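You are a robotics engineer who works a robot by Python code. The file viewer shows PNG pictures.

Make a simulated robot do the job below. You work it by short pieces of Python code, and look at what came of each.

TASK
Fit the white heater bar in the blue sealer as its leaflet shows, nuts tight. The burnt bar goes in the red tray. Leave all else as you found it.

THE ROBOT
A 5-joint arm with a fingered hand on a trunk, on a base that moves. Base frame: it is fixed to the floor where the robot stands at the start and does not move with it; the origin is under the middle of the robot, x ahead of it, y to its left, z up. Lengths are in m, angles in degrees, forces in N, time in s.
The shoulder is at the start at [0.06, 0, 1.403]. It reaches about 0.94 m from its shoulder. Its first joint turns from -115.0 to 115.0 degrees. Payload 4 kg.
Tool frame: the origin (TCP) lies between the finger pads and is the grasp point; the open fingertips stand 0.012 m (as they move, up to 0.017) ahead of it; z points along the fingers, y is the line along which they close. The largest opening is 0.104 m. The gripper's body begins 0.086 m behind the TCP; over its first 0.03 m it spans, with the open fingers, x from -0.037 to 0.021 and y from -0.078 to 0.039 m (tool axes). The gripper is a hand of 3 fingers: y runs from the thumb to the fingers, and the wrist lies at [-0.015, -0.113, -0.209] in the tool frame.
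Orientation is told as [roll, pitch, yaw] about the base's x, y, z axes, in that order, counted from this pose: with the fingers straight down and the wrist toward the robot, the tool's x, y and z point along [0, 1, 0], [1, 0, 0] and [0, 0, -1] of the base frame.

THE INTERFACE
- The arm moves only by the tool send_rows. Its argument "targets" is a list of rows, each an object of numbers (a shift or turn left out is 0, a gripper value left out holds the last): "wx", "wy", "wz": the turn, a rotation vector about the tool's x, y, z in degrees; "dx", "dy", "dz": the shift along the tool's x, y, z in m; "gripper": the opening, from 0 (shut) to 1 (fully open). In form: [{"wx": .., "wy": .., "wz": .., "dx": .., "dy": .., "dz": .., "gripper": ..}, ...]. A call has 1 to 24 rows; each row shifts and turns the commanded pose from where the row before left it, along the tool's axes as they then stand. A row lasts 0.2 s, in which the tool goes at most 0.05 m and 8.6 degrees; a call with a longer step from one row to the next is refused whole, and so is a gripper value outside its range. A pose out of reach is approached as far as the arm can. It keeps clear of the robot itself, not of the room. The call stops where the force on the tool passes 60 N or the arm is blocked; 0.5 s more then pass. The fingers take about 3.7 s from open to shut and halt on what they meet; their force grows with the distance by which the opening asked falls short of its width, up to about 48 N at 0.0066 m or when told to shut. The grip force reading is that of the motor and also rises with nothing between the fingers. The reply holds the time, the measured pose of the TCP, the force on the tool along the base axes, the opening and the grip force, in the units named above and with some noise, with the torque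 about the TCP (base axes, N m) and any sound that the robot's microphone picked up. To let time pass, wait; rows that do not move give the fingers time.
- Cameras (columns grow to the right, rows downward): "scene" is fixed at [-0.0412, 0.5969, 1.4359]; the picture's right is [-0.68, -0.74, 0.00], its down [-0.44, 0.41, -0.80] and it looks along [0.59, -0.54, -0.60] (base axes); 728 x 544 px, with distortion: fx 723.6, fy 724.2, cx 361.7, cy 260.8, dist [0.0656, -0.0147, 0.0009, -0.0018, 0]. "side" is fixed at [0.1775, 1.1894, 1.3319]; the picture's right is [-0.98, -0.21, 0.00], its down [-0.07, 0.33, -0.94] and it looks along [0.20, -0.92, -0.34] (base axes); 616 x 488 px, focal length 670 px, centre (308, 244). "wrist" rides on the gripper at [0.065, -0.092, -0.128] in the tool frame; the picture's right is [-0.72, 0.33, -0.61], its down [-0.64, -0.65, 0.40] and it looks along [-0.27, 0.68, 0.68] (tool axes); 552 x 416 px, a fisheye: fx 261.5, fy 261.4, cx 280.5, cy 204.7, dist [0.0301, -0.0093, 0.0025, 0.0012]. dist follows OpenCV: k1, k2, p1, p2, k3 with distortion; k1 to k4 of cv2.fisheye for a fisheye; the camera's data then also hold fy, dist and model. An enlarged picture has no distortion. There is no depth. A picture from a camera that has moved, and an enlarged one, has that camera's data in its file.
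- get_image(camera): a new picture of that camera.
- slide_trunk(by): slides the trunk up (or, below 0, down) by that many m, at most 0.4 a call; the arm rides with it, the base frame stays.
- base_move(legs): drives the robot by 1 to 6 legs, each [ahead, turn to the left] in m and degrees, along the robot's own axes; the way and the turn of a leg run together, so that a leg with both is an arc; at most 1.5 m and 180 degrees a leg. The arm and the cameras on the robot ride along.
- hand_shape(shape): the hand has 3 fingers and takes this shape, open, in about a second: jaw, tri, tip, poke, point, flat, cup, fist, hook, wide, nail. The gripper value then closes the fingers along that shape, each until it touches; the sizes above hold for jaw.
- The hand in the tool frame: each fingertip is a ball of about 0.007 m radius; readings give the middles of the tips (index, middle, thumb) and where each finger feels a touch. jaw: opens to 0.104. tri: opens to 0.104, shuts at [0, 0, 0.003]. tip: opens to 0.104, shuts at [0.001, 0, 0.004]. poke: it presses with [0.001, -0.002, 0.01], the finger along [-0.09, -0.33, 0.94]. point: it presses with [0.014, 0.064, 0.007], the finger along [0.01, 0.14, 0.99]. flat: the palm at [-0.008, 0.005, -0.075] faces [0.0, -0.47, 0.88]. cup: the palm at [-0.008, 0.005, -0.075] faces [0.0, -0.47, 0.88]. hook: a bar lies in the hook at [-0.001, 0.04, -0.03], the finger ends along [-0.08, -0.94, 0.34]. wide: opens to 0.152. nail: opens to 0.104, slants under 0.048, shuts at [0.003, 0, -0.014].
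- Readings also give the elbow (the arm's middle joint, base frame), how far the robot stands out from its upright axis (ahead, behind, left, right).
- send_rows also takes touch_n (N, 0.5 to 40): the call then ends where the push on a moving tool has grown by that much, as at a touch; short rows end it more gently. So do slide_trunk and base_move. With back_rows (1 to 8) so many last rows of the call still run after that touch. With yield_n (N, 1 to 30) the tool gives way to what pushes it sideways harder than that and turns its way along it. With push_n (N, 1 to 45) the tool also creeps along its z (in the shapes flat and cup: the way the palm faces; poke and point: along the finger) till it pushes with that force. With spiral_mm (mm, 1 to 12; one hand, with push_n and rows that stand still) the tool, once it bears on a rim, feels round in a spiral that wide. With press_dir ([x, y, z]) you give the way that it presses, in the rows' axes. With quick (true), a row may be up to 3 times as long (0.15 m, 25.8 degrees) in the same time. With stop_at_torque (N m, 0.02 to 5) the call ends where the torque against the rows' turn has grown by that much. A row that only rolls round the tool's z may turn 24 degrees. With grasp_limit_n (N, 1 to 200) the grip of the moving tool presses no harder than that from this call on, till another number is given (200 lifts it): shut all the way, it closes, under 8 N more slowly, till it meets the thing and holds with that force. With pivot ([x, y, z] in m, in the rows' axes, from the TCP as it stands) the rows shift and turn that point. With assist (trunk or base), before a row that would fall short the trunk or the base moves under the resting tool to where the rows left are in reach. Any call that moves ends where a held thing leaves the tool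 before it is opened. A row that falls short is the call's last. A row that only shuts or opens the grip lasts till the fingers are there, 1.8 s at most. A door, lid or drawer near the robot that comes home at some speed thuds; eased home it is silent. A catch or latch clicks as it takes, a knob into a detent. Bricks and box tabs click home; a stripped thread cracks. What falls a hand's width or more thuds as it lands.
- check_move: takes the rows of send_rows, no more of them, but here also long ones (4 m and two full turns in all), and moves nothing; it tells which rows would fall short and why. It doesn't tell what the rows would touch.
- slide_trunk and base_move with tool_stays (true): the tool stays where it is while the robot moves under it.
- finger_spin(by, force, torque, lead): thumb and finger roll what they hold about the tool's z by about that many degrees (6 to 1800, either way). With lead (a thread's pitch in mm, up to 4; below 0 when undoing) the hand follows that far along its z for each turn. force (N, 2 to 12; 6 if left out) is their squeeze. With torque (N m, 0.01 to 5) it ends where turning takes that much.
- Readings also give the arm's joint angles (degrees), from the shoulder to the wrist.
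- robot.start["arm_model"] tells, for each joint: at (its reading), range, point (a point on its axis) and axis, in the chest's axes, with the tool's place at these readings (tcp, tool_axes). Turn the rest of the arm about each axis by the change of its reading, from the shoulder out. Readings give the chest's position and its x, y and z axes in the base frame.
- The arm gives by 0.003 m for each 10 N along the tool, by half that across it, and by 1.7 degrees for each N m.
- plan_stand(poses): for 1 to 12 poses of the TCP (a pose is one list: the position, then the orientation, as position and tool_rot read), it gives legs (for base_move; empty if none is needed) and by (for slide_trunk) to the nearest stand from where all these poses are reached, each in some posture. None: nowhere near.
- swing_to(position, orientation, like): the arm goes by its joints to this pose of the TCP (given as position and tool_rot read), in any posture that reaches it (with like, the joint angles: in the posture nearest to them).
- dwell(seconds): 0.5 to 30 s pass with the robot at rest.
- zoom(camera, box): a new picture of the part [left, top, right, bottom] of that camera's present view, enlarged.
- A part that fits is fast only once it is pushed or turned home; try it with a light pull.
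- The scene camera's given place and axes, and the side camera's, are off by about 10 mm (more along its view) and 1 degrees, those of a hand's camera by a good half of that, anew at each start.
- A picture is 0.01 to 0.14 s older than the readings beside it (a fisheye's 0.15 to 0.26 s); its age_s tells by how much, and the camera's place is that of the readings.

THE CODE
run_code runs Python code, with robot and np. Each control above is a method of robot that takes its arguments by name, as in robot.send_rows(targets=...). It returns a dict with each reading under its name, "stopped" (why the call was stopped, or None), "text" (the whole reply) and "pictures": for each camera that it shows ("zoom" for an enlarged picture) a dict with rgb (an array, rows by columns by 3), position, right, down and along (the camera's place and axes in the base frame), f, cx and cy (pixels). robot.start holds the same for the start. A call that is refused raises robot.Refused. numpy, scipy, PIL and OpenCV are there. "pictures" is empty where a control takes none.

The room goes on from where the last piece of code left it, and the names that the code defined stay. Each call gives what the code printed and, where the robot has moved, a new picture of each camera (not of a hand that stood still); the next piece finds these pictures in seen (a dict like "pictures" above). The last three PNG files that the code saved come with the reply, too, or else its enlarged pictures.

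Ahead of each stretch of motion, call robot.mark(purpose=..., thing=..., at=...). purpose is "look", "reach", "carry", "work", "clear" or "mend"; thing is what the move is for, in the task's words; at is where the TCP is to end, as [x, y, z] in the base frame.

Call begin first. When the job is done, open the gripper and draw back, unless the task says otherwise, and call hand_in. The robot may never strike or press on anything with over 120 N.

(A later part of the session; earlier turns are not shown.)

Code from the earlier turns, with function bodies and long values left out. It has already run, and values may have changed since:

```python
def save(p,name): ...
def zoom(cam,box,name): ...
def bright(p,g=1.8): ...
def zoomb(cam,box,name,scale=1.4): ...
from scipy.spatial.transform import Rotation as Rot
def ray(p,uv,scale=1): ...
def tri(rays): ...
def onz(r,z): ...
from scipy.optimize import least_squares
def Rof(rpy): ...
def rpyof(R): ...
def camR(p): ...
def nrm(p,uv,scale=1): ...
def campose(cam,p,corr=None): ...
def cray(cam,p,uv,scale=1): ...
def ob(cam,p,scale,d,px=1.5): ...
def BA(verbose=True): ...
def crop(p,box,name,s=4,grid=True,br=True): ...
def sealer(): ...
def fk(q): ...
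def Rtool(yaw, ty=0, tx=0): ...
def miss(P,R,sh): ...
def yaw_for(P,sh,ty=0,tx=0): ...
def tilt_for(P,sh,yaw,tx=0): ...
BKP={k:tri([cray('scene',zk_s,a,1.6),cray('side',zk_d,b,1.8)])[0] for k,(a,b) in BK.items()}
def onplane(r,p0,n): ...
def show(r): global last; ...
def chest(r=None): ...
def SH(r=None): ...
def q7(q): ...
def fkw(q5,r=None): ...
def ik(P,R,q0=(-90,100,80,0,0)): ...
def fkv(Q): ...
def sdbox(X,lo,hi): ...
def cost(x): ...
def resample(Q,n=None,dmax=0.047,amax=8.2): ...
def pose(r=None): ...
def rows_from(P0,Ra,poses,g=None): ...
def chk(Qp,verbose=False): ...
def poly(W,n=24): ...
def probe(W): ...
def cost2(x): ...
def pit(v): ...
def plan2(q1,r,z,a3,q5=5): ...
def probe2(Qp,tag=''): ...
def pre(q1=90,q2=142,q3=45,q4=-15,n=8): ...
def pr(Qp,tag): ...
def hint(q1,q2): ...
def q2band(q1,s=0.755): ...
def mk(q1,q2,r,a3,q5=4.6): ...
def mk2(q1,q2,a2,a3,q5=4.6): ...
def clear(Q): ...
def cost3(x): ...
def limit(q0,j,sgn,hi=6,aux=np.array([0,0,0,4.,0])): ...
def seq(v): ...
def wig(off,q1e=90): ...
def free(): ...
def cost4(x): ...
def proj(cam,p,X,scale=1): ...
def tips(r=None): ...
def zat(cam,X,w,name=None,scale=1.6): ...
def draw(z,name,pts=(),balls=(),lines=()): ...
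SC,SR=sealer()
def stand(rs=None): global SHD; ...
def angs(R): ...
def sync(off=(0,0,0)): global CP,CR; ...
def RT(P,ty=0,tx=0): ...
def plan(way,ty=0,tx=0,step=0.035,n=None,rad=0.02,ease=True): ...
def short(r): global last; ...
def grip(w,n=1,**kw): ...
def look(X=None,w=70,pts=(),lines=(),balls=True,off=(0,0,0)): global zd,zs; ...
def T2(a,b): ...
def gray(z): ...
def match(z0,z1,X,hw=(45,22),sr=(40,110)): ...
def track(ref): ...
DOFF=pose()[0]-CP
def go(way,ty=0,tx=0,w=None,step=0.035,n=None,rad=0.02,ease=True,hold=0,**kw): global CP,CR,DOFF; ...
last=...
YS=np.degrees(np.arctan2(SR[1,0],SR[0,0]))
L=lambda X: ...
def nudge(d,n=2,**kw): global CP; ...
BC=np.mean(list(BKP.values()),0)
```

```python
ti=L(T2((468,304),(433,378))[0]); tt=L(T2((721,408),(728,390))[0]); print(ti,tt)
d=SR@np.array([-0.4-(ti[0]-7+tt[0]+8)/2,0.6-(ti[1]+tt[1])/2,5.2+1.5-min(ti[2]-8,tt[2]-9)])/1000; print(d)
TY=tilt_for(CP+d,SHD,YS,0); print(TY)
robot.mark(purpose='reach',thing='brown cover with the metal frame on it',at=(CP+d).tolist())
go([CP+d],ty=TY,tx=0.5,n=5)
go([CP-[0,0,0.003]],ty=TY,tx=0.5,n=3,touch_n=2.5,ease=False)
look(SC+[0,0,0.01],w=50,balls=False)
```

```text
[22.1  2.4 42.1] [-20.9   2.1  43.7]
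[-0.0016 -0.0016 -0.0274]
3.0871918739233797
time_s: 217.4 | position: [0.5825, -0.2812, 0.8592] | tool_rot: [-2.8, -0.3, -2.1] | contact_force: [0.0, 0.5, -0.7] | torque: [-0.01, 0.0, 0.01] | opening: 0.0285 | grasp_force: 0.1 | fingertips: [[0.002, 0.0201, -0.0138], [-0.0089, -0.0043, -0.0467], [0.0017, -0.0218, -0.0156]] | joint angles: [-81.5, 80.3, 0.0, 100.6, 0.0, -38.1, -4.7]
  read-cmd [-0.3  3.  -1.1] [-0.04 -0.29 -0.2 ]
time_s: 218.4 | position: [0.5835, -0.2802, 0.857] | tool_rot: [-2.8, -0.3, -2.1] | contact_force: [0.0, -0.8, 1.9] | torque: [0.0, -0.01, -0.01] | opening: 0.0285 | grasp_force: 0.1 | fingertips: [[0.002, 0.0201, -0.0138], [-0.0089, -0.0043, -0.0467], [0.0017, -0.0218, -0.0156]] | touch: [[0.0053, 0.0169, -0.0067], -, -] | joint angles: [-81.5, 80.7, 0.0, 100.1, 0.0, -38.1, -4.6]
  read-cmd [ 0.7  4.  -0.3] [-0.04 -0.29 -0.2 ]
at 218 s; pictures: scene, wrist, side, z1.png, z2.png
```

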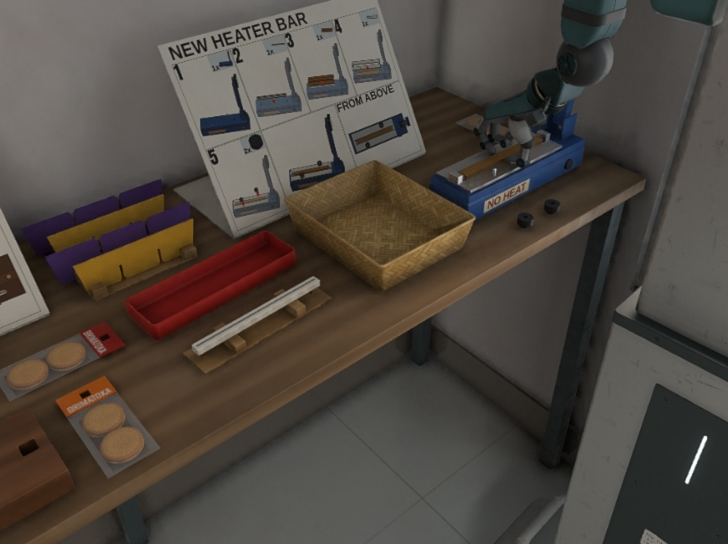

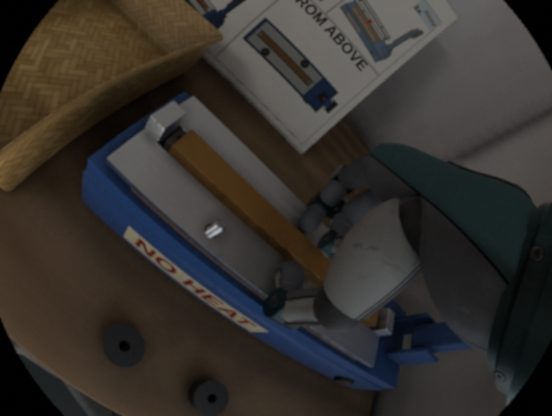

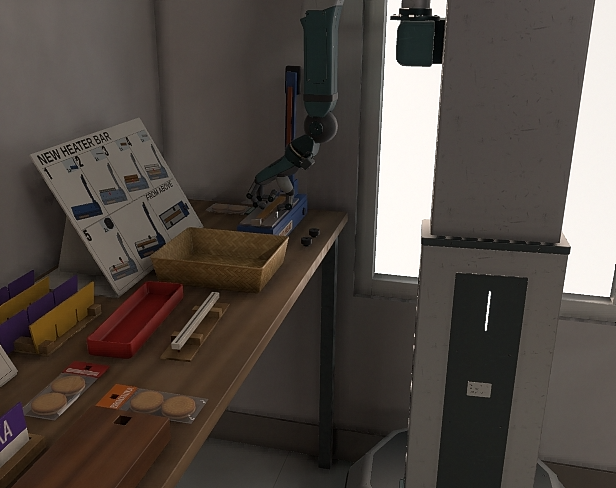

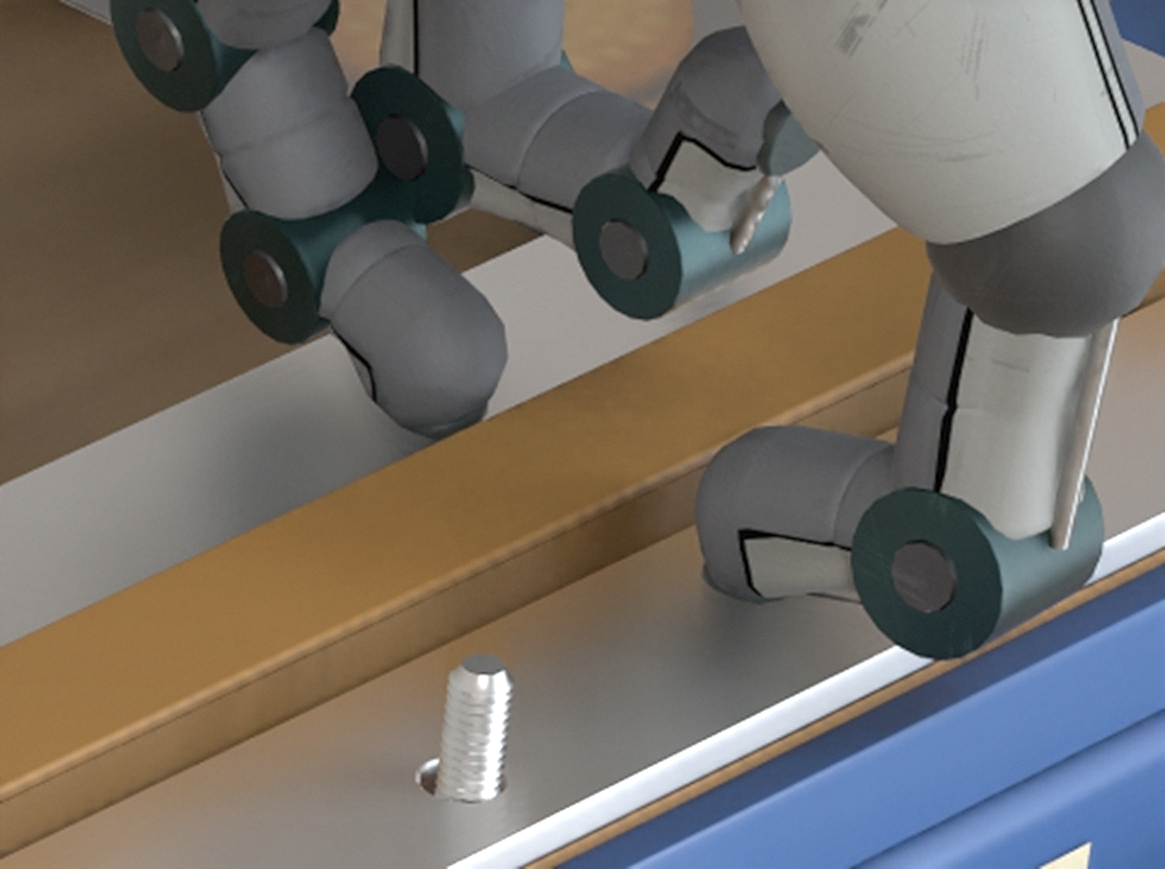

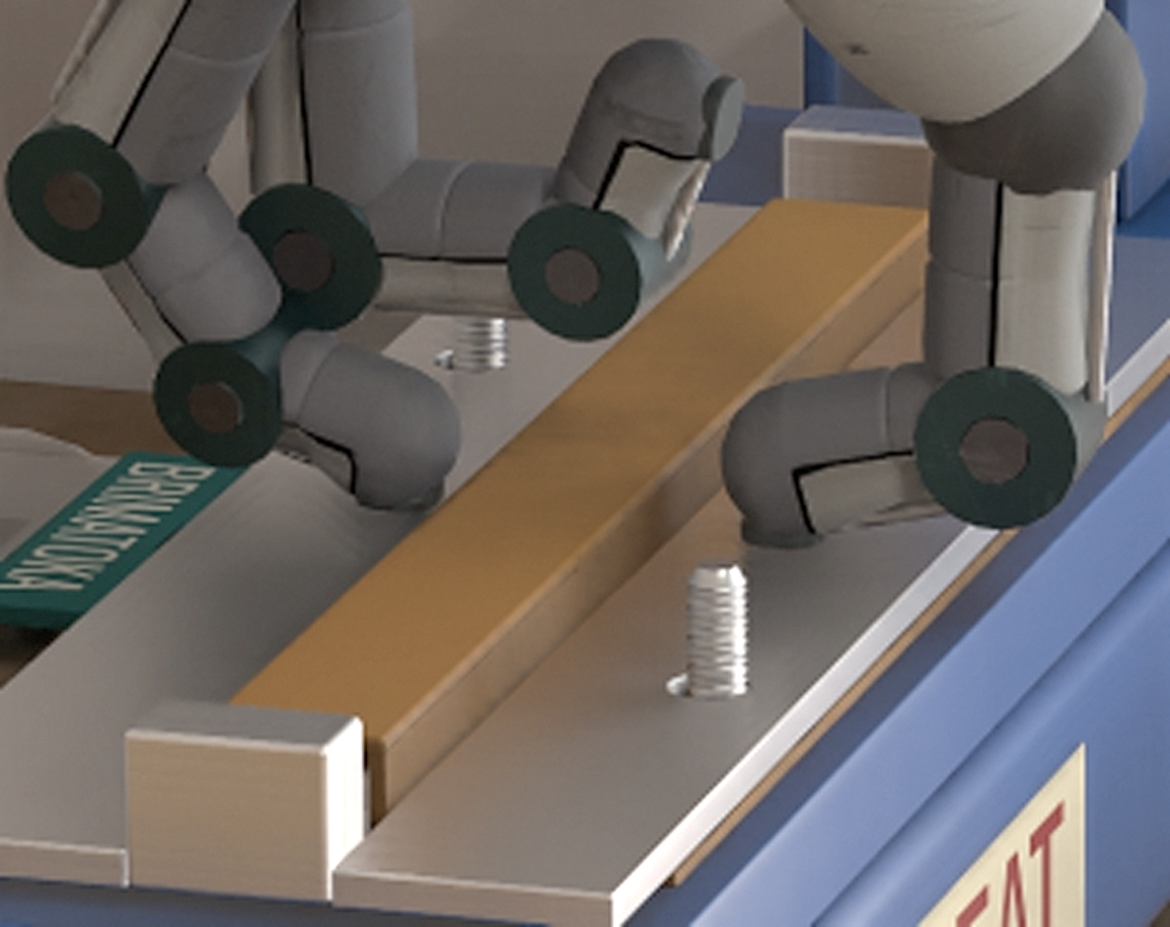

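```python
grip(0.0,grasp_limit_n=15,push_n=3)
look(SC+[0,0,0.01],w=50,balls=False)
```

```text
time_s: 220.1 | position: [0.5835, -0.2806, 0.8574] | tool_rot: [-2.9, -0.4, -2.0] | contact_force: [0.4, -0.5, 3.2] | torque: [0.04, 0.03, 0.04] | opening: 0.0138 | grasp_force: 15.3 | fingertips: [[0.0029, 0.0141, -0.014], [-0.0094, -0.004, -0.0546], [0.0021, -0.0154, -0.0147]] | touch: [[0.0001, 0.009, -0.0093], -, [0.0005, -0.0109, -0.0107]] | joint angles: [-81.5, 80.7, 0.0, 100.2, 0.0, -38.4, -4.8]
at 220 s; pictures: scene, wrist, side, z1.png, z2.png
```

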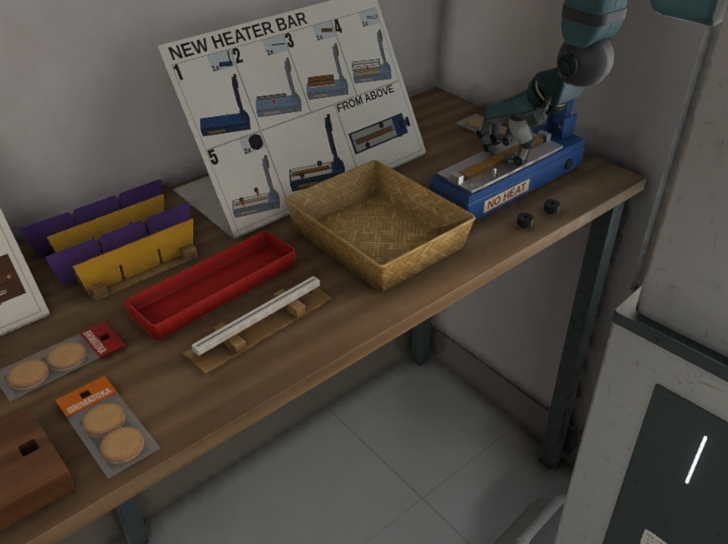

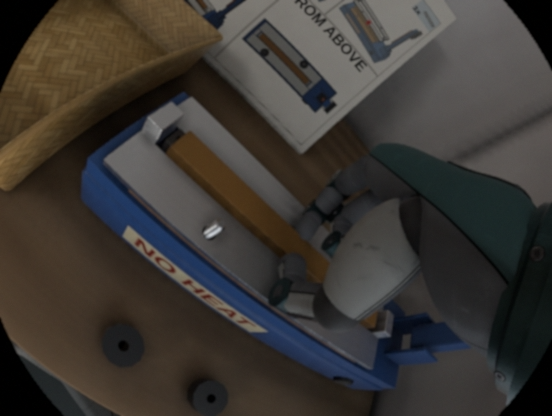

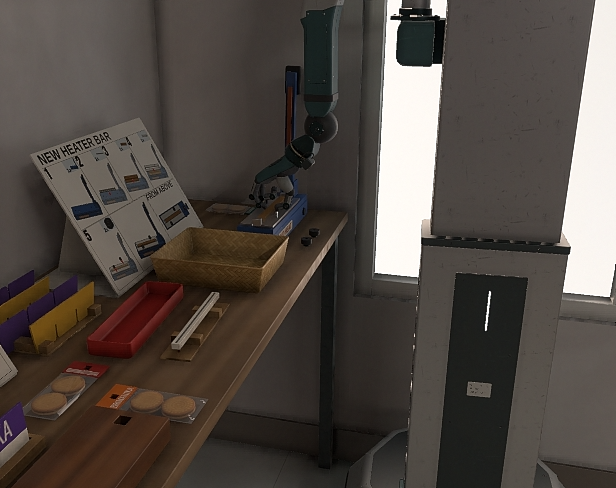

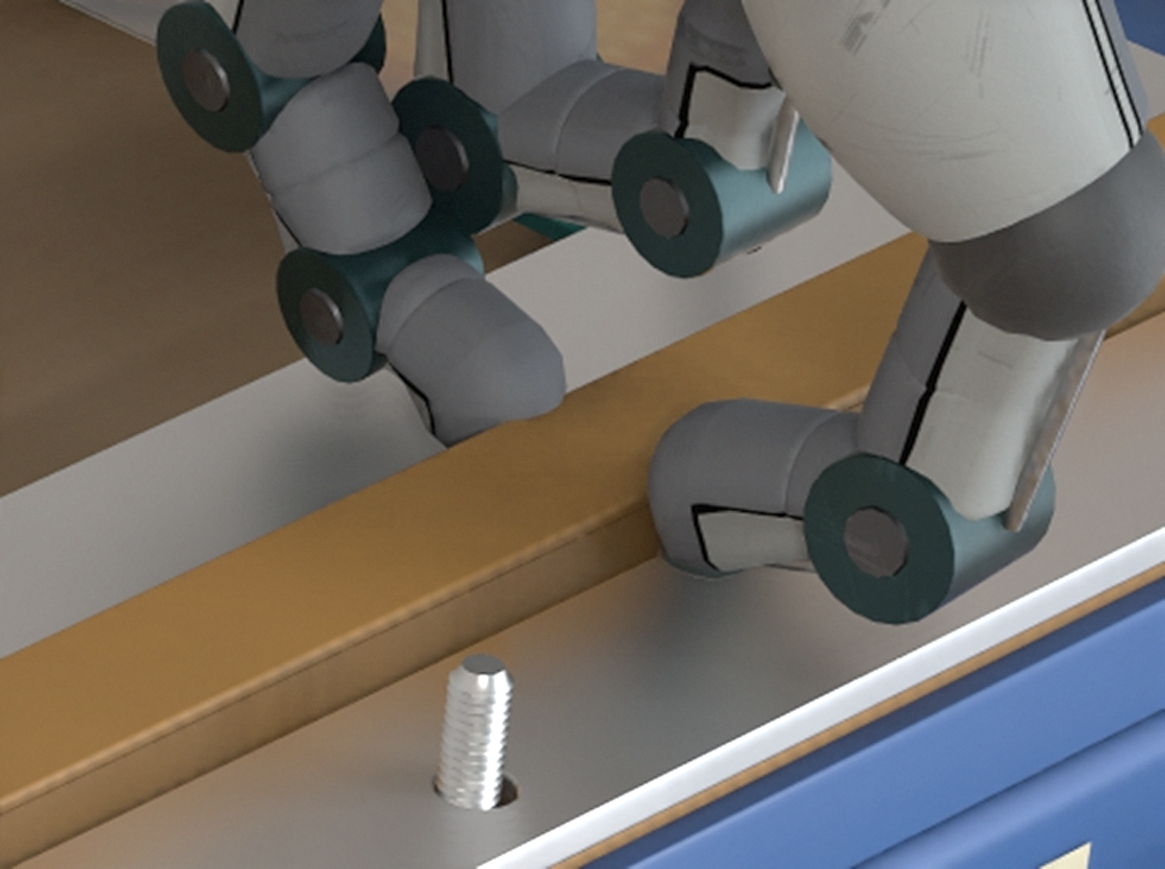

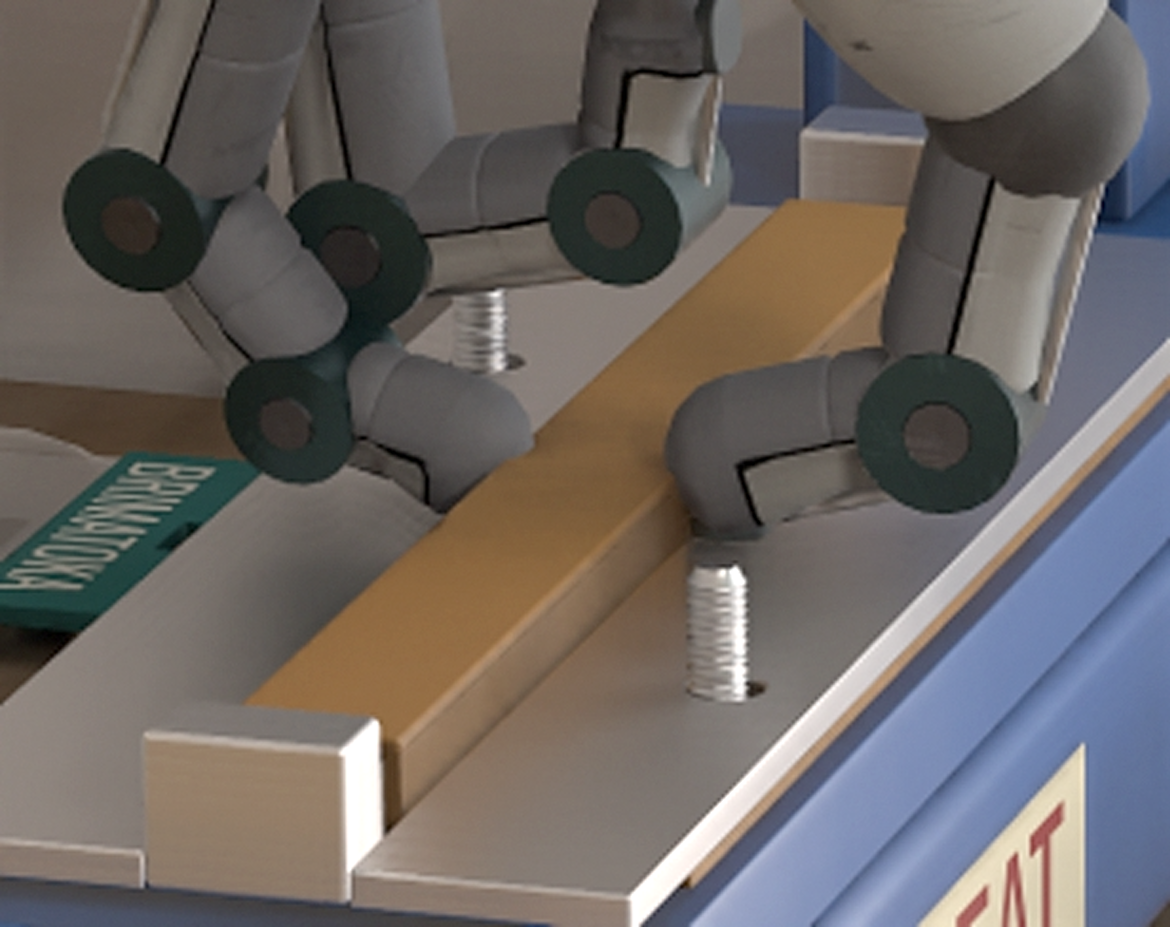

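```python
sync(-DOFF); GCV=(CP.copy(),CR.copy(),last['joint angles'])
PKC=np.array([0.690,-0.270,CP[2]-0.058])
robot.mark(purpose='carry',thing='brown cover with the metal frame on it',at=PKC.tolist())
TYC,TXC=angs(CR)[1:]
go([CP+[0.0007,0,0.002],CP+[0.0008,0,0.007]],ty=TYC,tx=TXC,n=4,touch_n=10)
look(SC+[0,0,0.01],w=100,balls=False)
```

```text
time_s: 221.3 | position: [0.5835, -0.2826, 0.8617] | tool_rot: [-2.9, -0.4, -2.0] | contact_force: [0.0, 0.1, -2.6] | torque: [-0.01, -0.04, 0.02] | opening: 0.0126 | grasp_force: 14.4 | fingertips: [[0.0027, 0.0133, -0.013], [-0.0087, -0.003, -0.0582], [0.0021, -0.0154, -0.0147]] | touch: [[0.0, 0.0083, -0.0088], -, [0.0, -0.0097, -0.0092]] | joint angles: [-81.4, 79.8, 0.0, 101.0, 0.0, -38.4, -4.8]
  read-cmd [-0.1  2.  -3. ] [0.35 0.   0.  ]
at 221 s; pictures: scene, wrist, side, z1.png, z2.png
```

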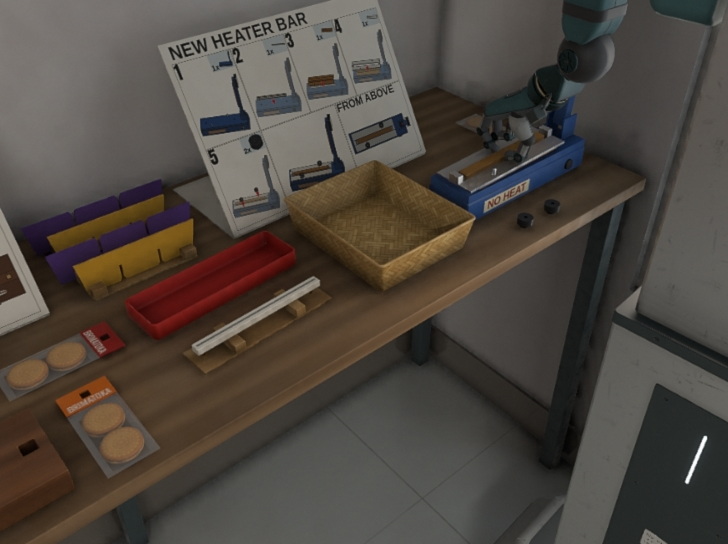

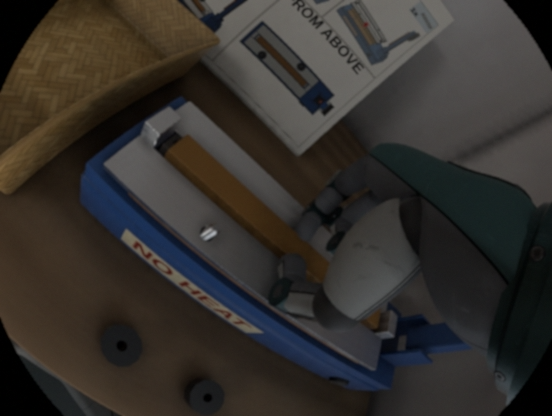

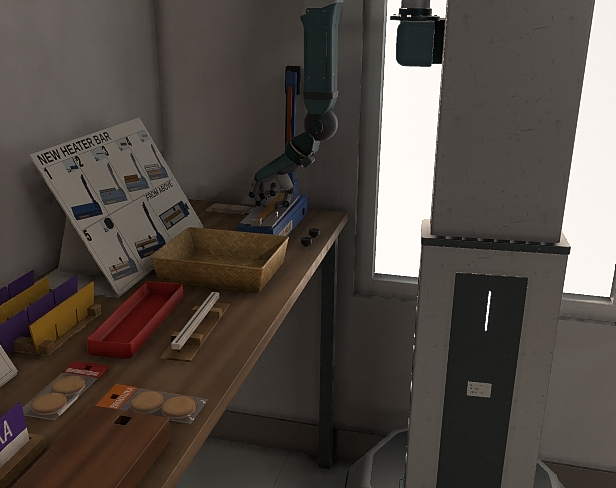

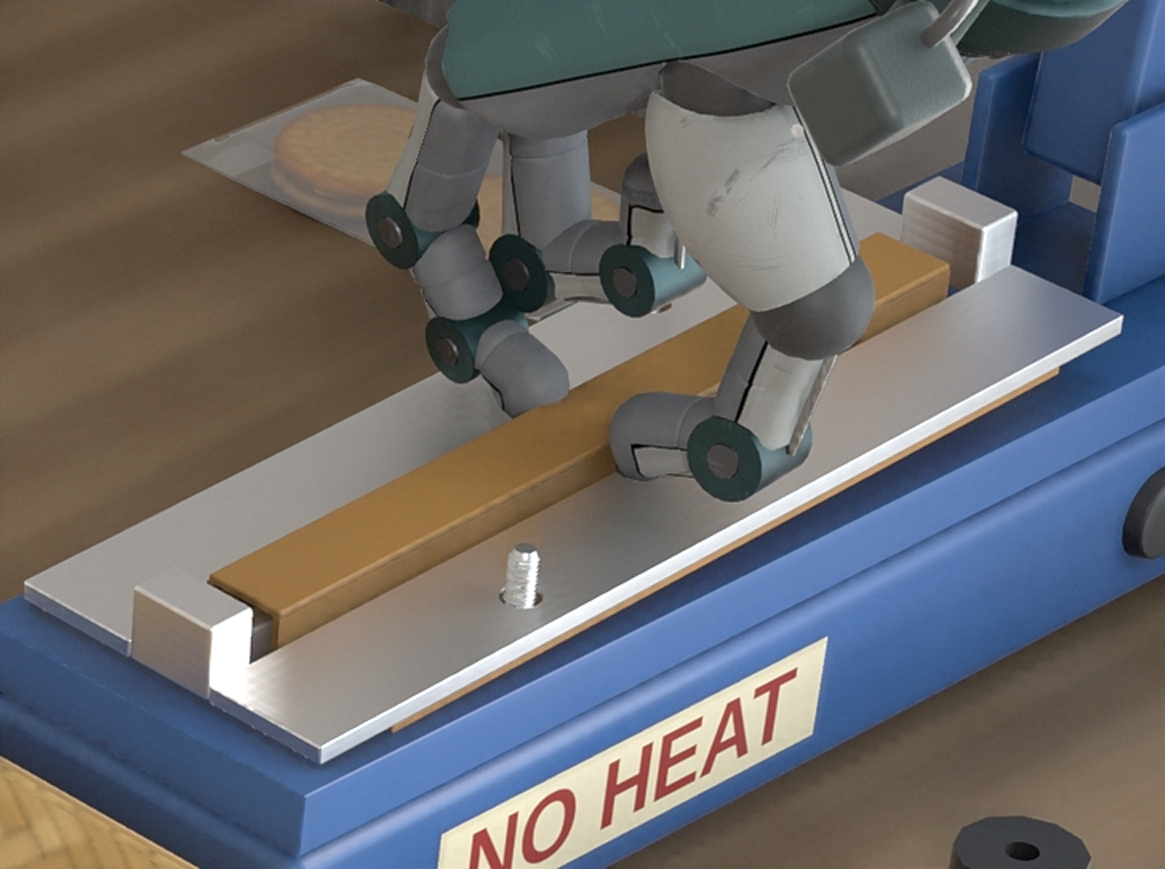

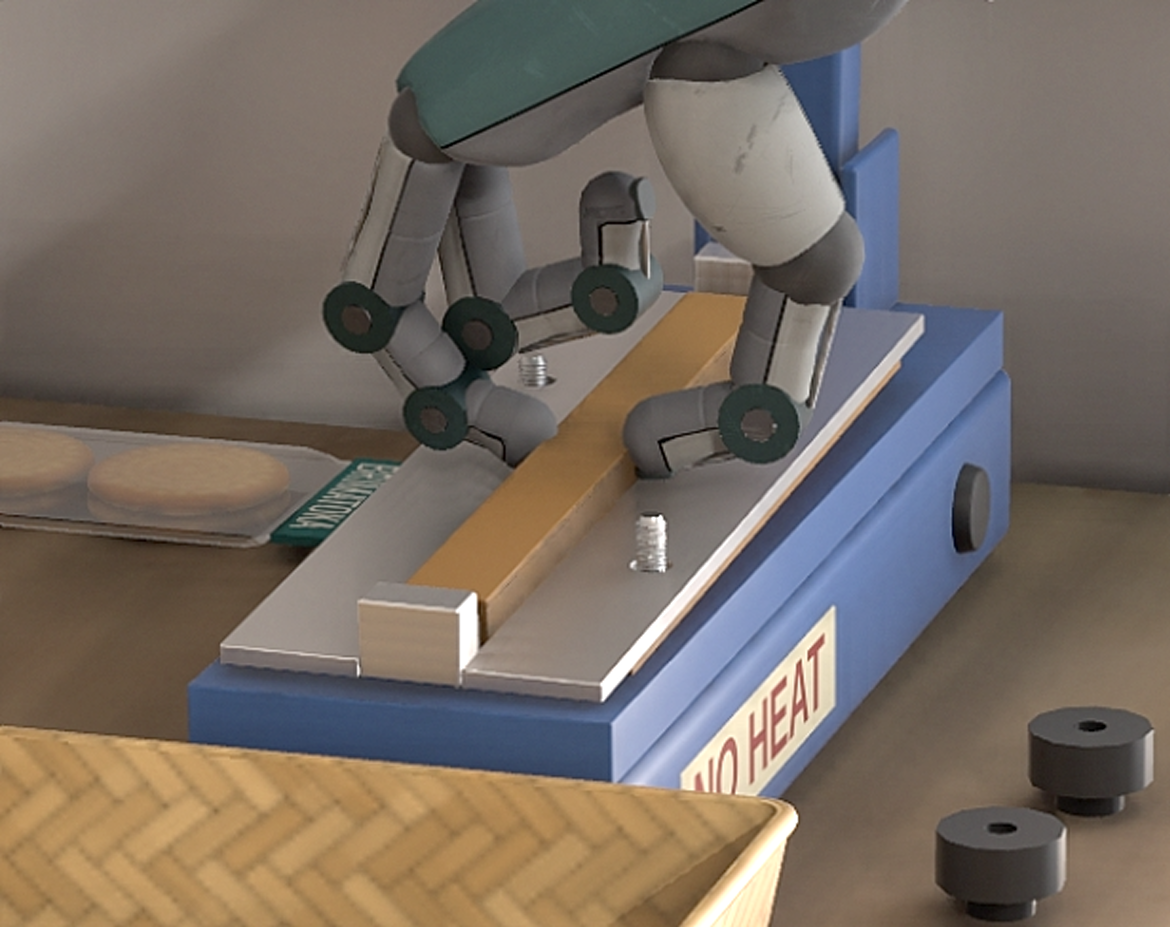

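```python
print([L(T2(a,b)[0]) for a,b in [((321,747),(601,685)),((24,583),(221,645)),((1122,315),(924,315))]])
go([CP+[0,0,0.007]],ty=TYC,tx=TXC,n=2,touch_n=10)
look(SC+[0,0,0.01],w=100,balls=False)
```

```text
[array([-37. , 112.9,   4.3]), array([ 38. , 113.2,   5.3]), array([ -39.4, -112.9,   14.8])]
time_s: 222.1 | position: [0.5837, -0.2805, 0.8705] | tool_rot: [-2.9, -0.4, -2.0] | contact_force: [0.7, -0.4, -1.9] | torque: [0.0, 0.02, 0.02] | opening: 0.0127 | grasp_force: 14.6 | fingertips: [[0.0027, 0.0133, -0.013], [-0.0087, -0.003, -0.0582], [0.0021, -0.0154, -0.0147]] | touch: [[0.0, 0.0078, -0.0086], -, [-0.0001, -0.0095, -0.0089]] | joint angles: [-81.5, 78.5, 0.0, 102.2, 0.0, -38.3, -4.8]
  read-cmd [ 0.1  4.1 -1.2] [0.35 0.   0.  ]
at 222 s; pictures: scene, wrist, side, z1.png, z2.png
```

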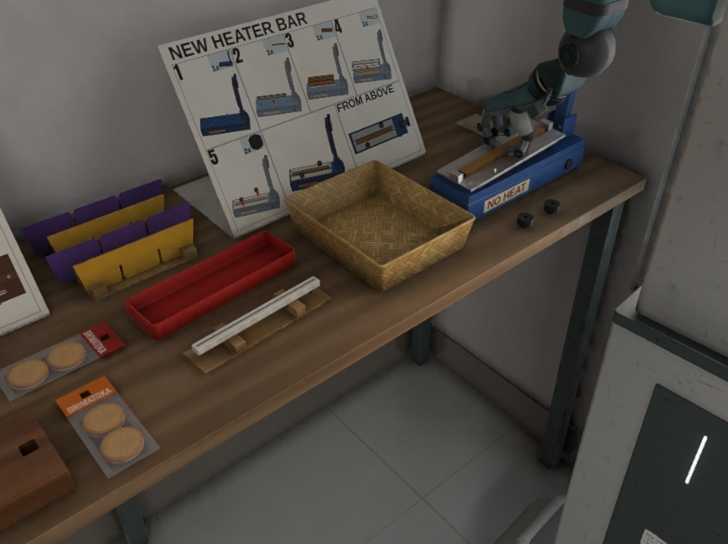

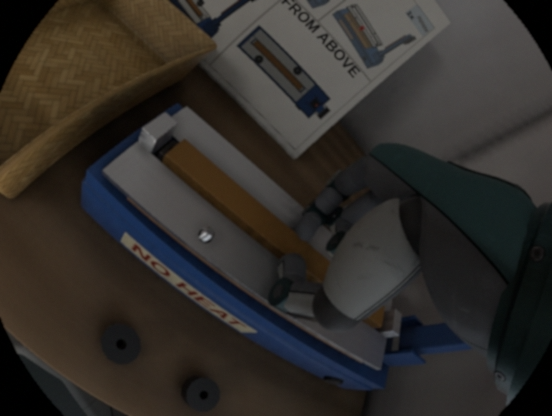

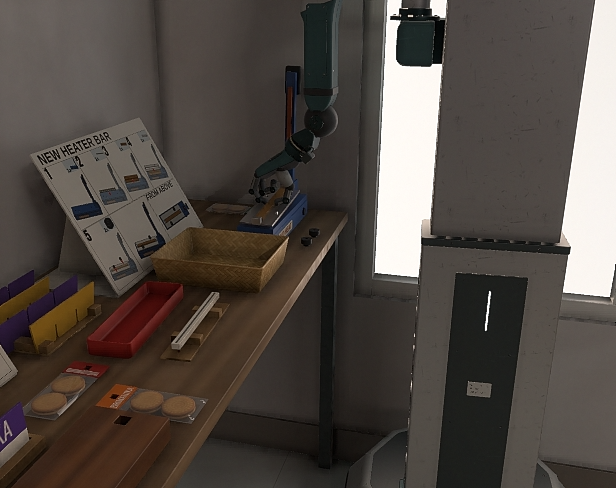

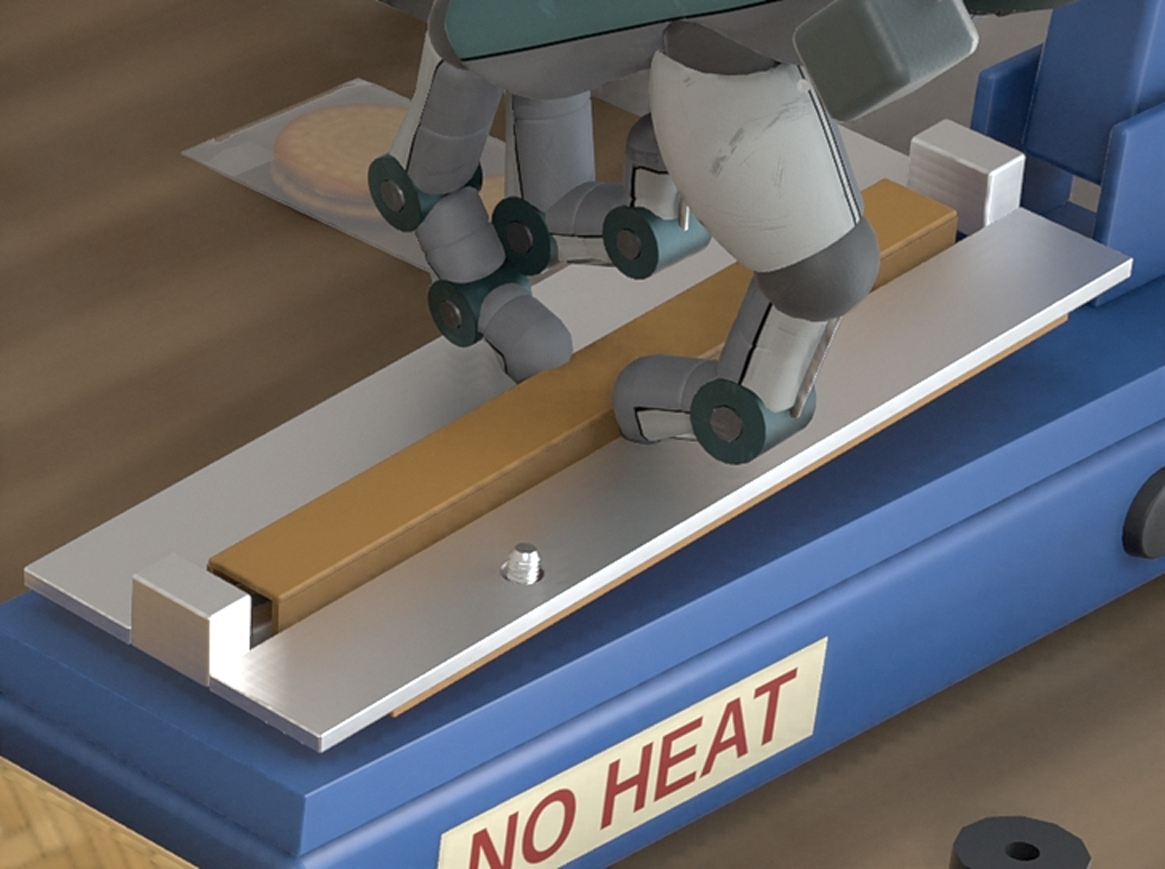

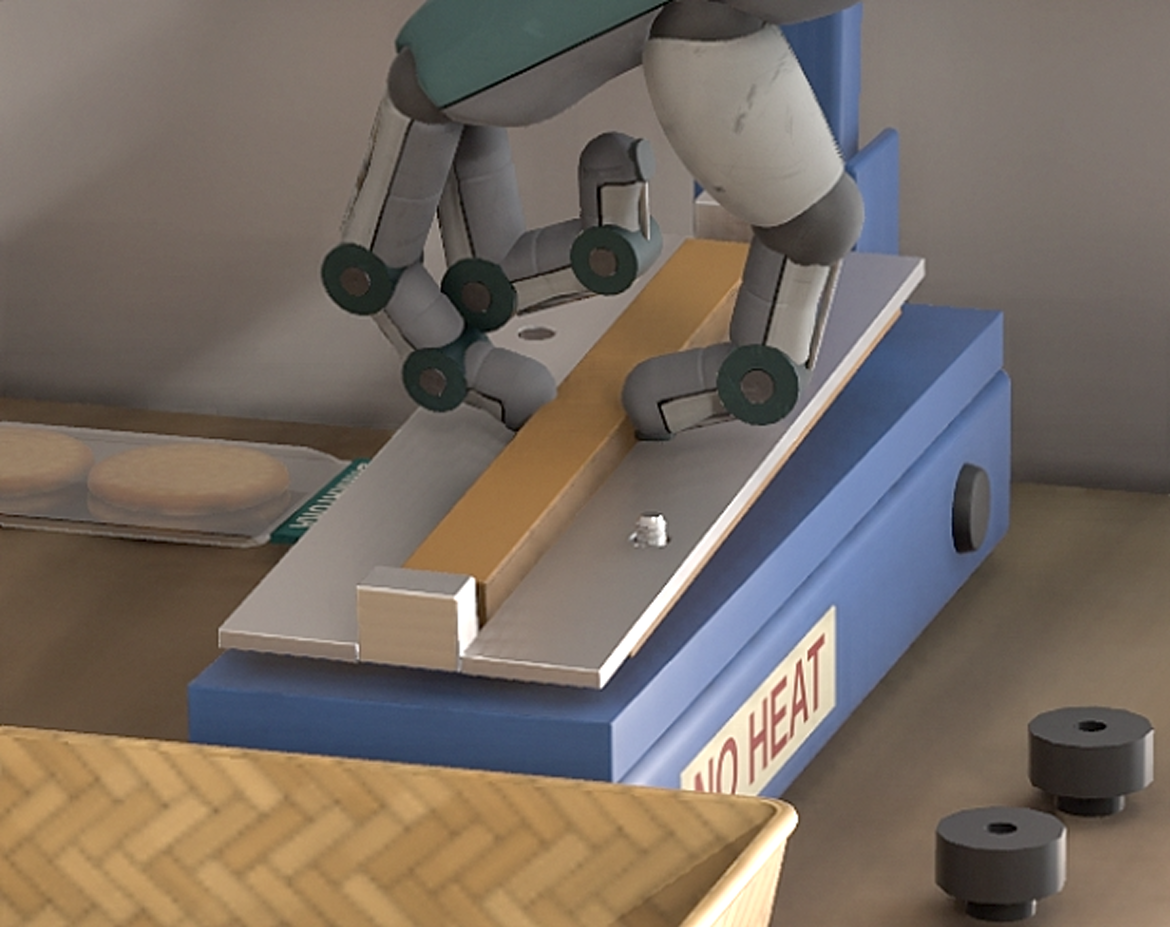

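```python
print([L(T2(a,b)[0]) for a,b in [((320,737),(598,672)),((24,569),(219,629)),((1132,258),(924,258))]])
go([CP+[0,0,0.020]],ty=TYC,tx=TXC,n=5,touch_n=8)
look(SC+[0,0,0.025],w=110,balls=False)
```

```text
[array([-36.8, 113.4,   6.7]), array([ 38.2, 113.3,   8.4]), array([ -39.4, -112.6,   27.4])]
time_s: 224.2 | position: [0.5829, -0.2807, 0.8903] | tool_rot: [-2.9, -0.4, -2.0] | contact_force: [-0.7, 0.3, -1.1] | torque: [0.02, -0.02, 0.01] | opening: 0.0125 | grasp_force: 15.1 | fingertips: [[0.0027, 0.0133, -0.013], [-0.0087, -0.003, -0.0582], [0.0037, -0.0162, -0.0143]] | touch: [[-0.0012, 0.0083, -0.0077], -, [0.0004, -0.0101, -0.0088]] | joint angles: [-81.6, 75.1, 0.0, 105.4, 0.0, -38.0, -4.7]
  read-cmd [-0.7  3.9 -1.4] [0.35 0.   0.  ]
at 224 s; pictures: scene, wrist, side, z1.png, z2.png
```

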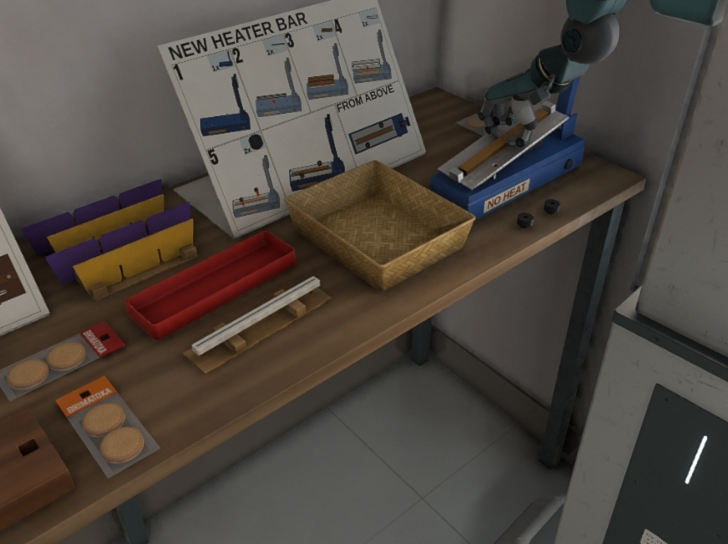

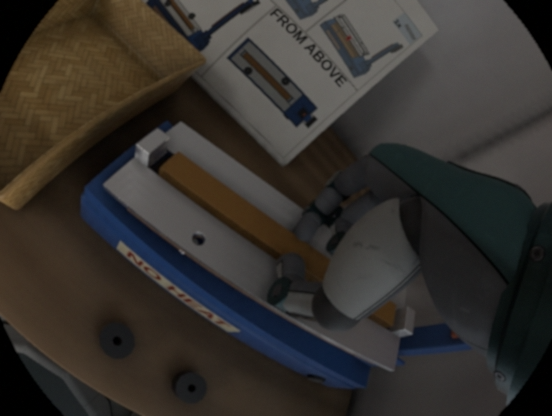

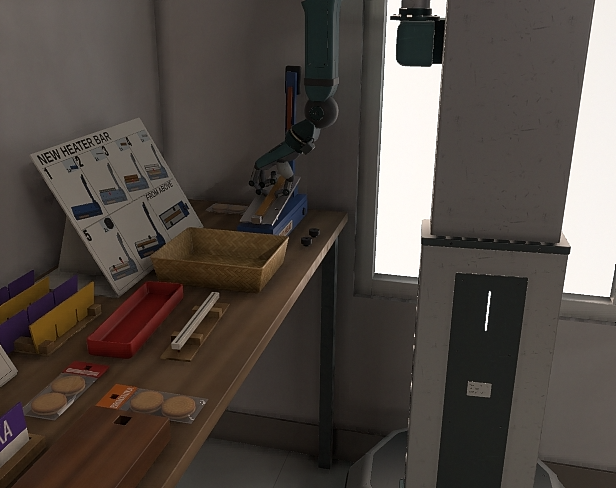

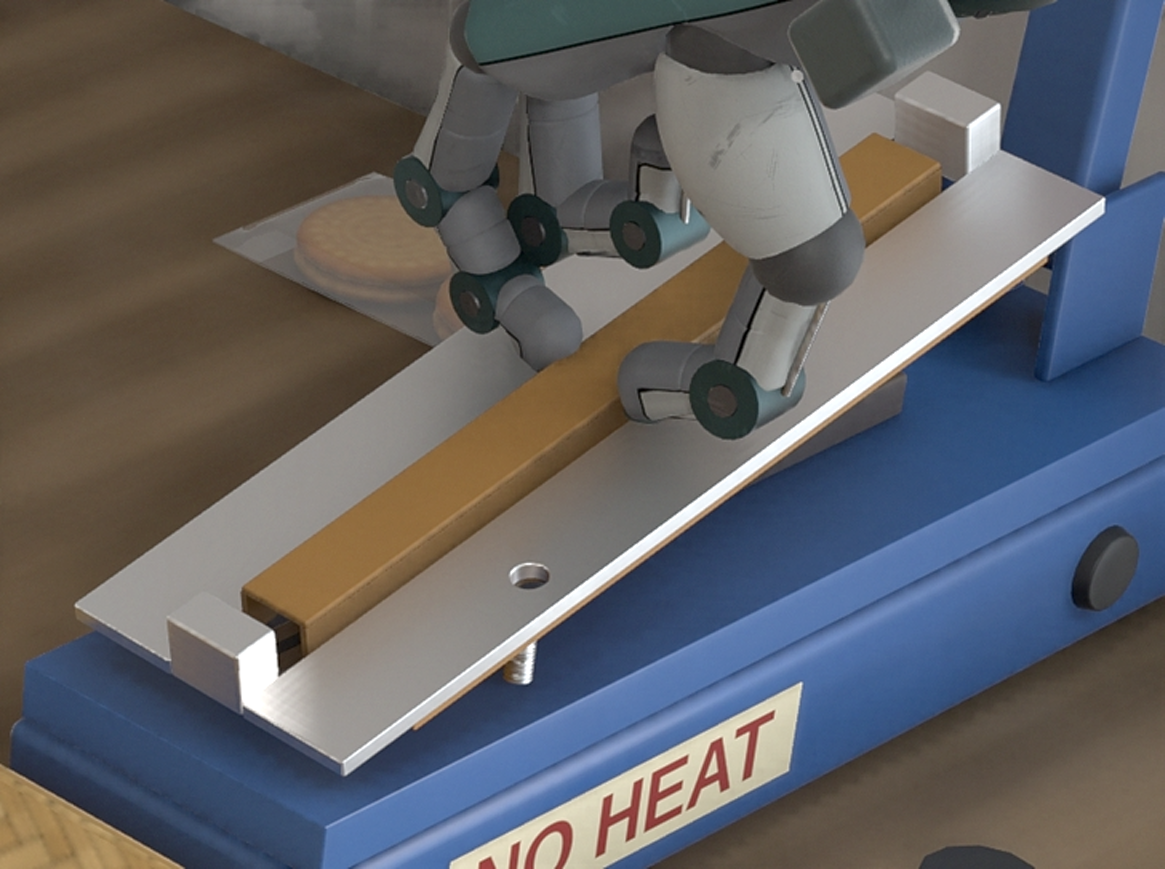

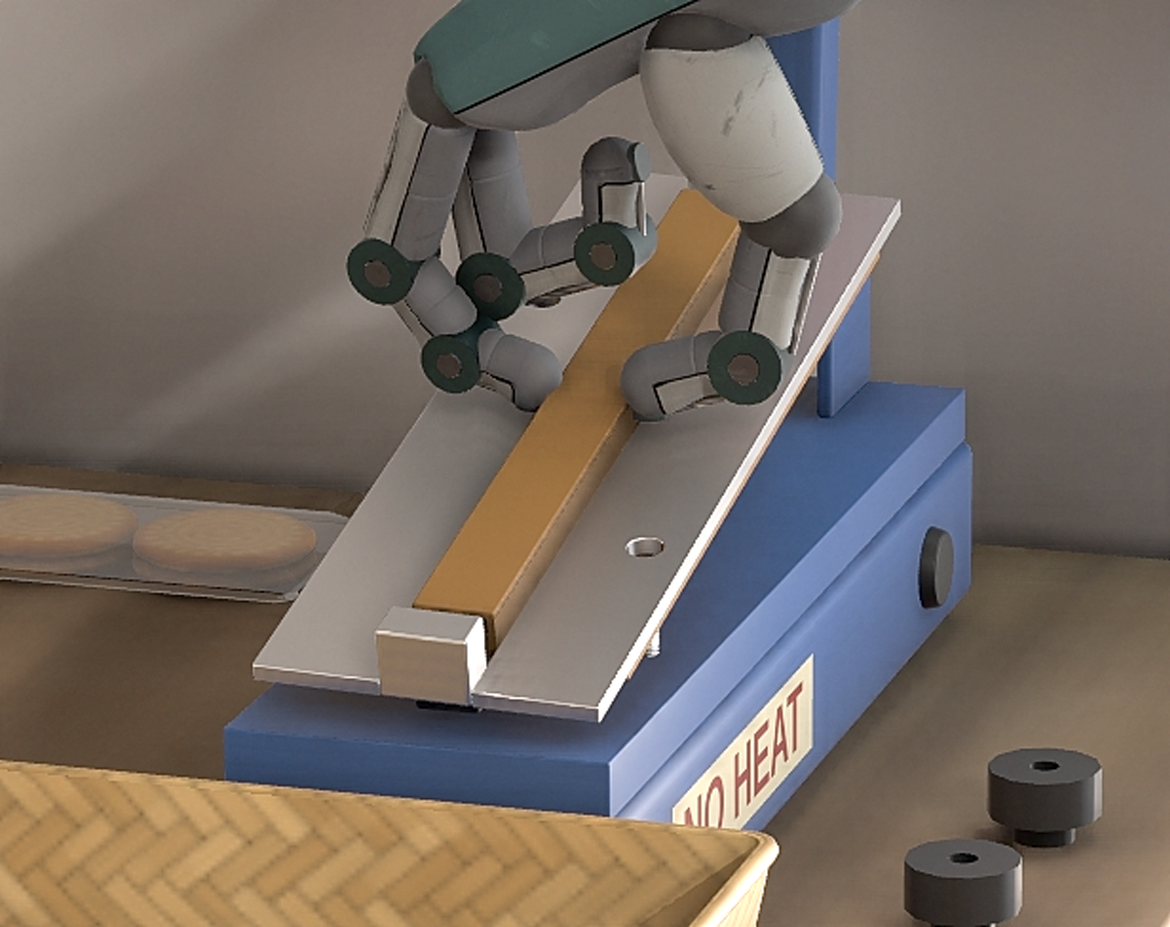

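```python
FRM={'n+':(-38,113.5,5.2),'f+':(38,113.5,5.2),'n-':(-38,-113.5,5.2),'f-':(38,-113.5,5.2),'hN':(-28,50,5.2),'hF':(28,-50,5.2)}
CVM={'rn+':(-9,95,12.4),'rf+':(9,95,12.4),'rn-':(-9,-95,12.4),'rf-':(9,-95,12.4),'cn+':(-38,95,0),'cn-':(-38,-95,0)}
def fit(M,os_,od,x0=None):
    rs=[(k,cray('scene',zs,uv,zs['s'])) for k,uv in os_.items()]+[(k,cray('side',zd,uv,zd['s'])) for k,uv in od.items()]
    def W(x,p): return SC+SR@(x[:3]+Rot.from_euler('ZXY',x[3:],degrees=True).apply(np.array(p,float)))/1000
    def f(x): return np.concatenate([np.cross(W(x,M[k])-o,d)*1000 for k,(o,d) in rs])
    s=least_squares(f,np.zeros(6) if x0 is None else x0); print('fit xyz',s.x[:3].round(1),'yaw,pitch,roll',s.x[3:].round(2),'max res',np.abs(s.fun).max().round(2))
    return s.x,lambda p:W(s.x,p)
x,Wf=fit(FRM,{'n+':(343,762),'f+':(75,603),'n-':(1105,197),'hN':(529,575)},{'n+':(599,709),'f+':(253,664),'n-':(901,199),'hN':(644,546)})
print(L(Wf(FRM['hN'])),L(Wf((-28,50,0))),L(Wf((38,113.5,1.5))),L(Wf((-38,113.5,1.5))))
x2,Wc=fit(CVM,{'rn+':(303,623),'rf+':(244,588),'rn-':(941,163),'rf-':(876,133),'cn+':(415,731),'cn-':(1047,263)},{'rn+':(494,613),'rf+':(413,604),'cn-':(880,259),'cn+':(630,681)})
Ri=Rot.from_euler('ZXY',x[3:],degrees=True).inv()
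for a,b in [((549,337),(530,377)),((656,380),(657,381))]: print('ball in frame',Ri.apply(L(T2(a,b)[0])-x[:3]))
```

```text
fit xyz [-1.4  0.2 31.7] yaw,pitch,roll [ -1.42 -13.74  -1.7 ] max res 0.32
[-28.3  50.5  24. ] [-28.1  49.3  19. ] [ 39.3 110.1   7.3] [-36.6 111.5   5.1]
fit xyz [-1.5 -0.7 31.2] yaw,pitch,roll [ -1.3  -13.38  -1.58] max res 0.5
ball in frame [14.5185 -1.6057 13.0008]
ball in frame [-14.7271  -1.9641  15.6348]
at 224 s; pictures: none, as the robot has not moved
```

```python
robot.mark(purpose='mend',thing='brown cover with the metal frame (grip at the balance point)',at=GCV[0].tolist())
go([CP+[0.0004,0.0003,-0.008],CP+[0.0012,0.0003,-0.015]],ty=TYC+0.3,tx=TXC,n=4,touch_n=5)
look(SC+[0,0,0.025],w=110,balls=False)
```

```text
time_s: 225.4 | position: [0.5834, -0.2808, 0.8757] | tool_rot: [-2.8, -0.3, -2.1] | contact_force: [-0.6, -0.8, -2.2] | torque: [0.03, -0.02, 0.01] | opening: 0.0125 | grasp_force: 14.6 | fingertips: [[0.0027, 0.0133, -0.013], [-0.0087, -0.003, -0.0582], [0.0037, -0.0162, -0.0143]] | touch: [[-0.0005, 0.0078, -0.0085], -, [0.0, -0.0103, -0.0083]] | joint angles: [-81.6, 77.6, 0.0, 103.0, 0.0, -38.0, -4.7]
  read-cmd [-1.4  3.5 -1. ] [-0.23 -0.4  -0.1 ]
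at 225 s; pictures: scene, wrist, side, z1.png, z2.png
```

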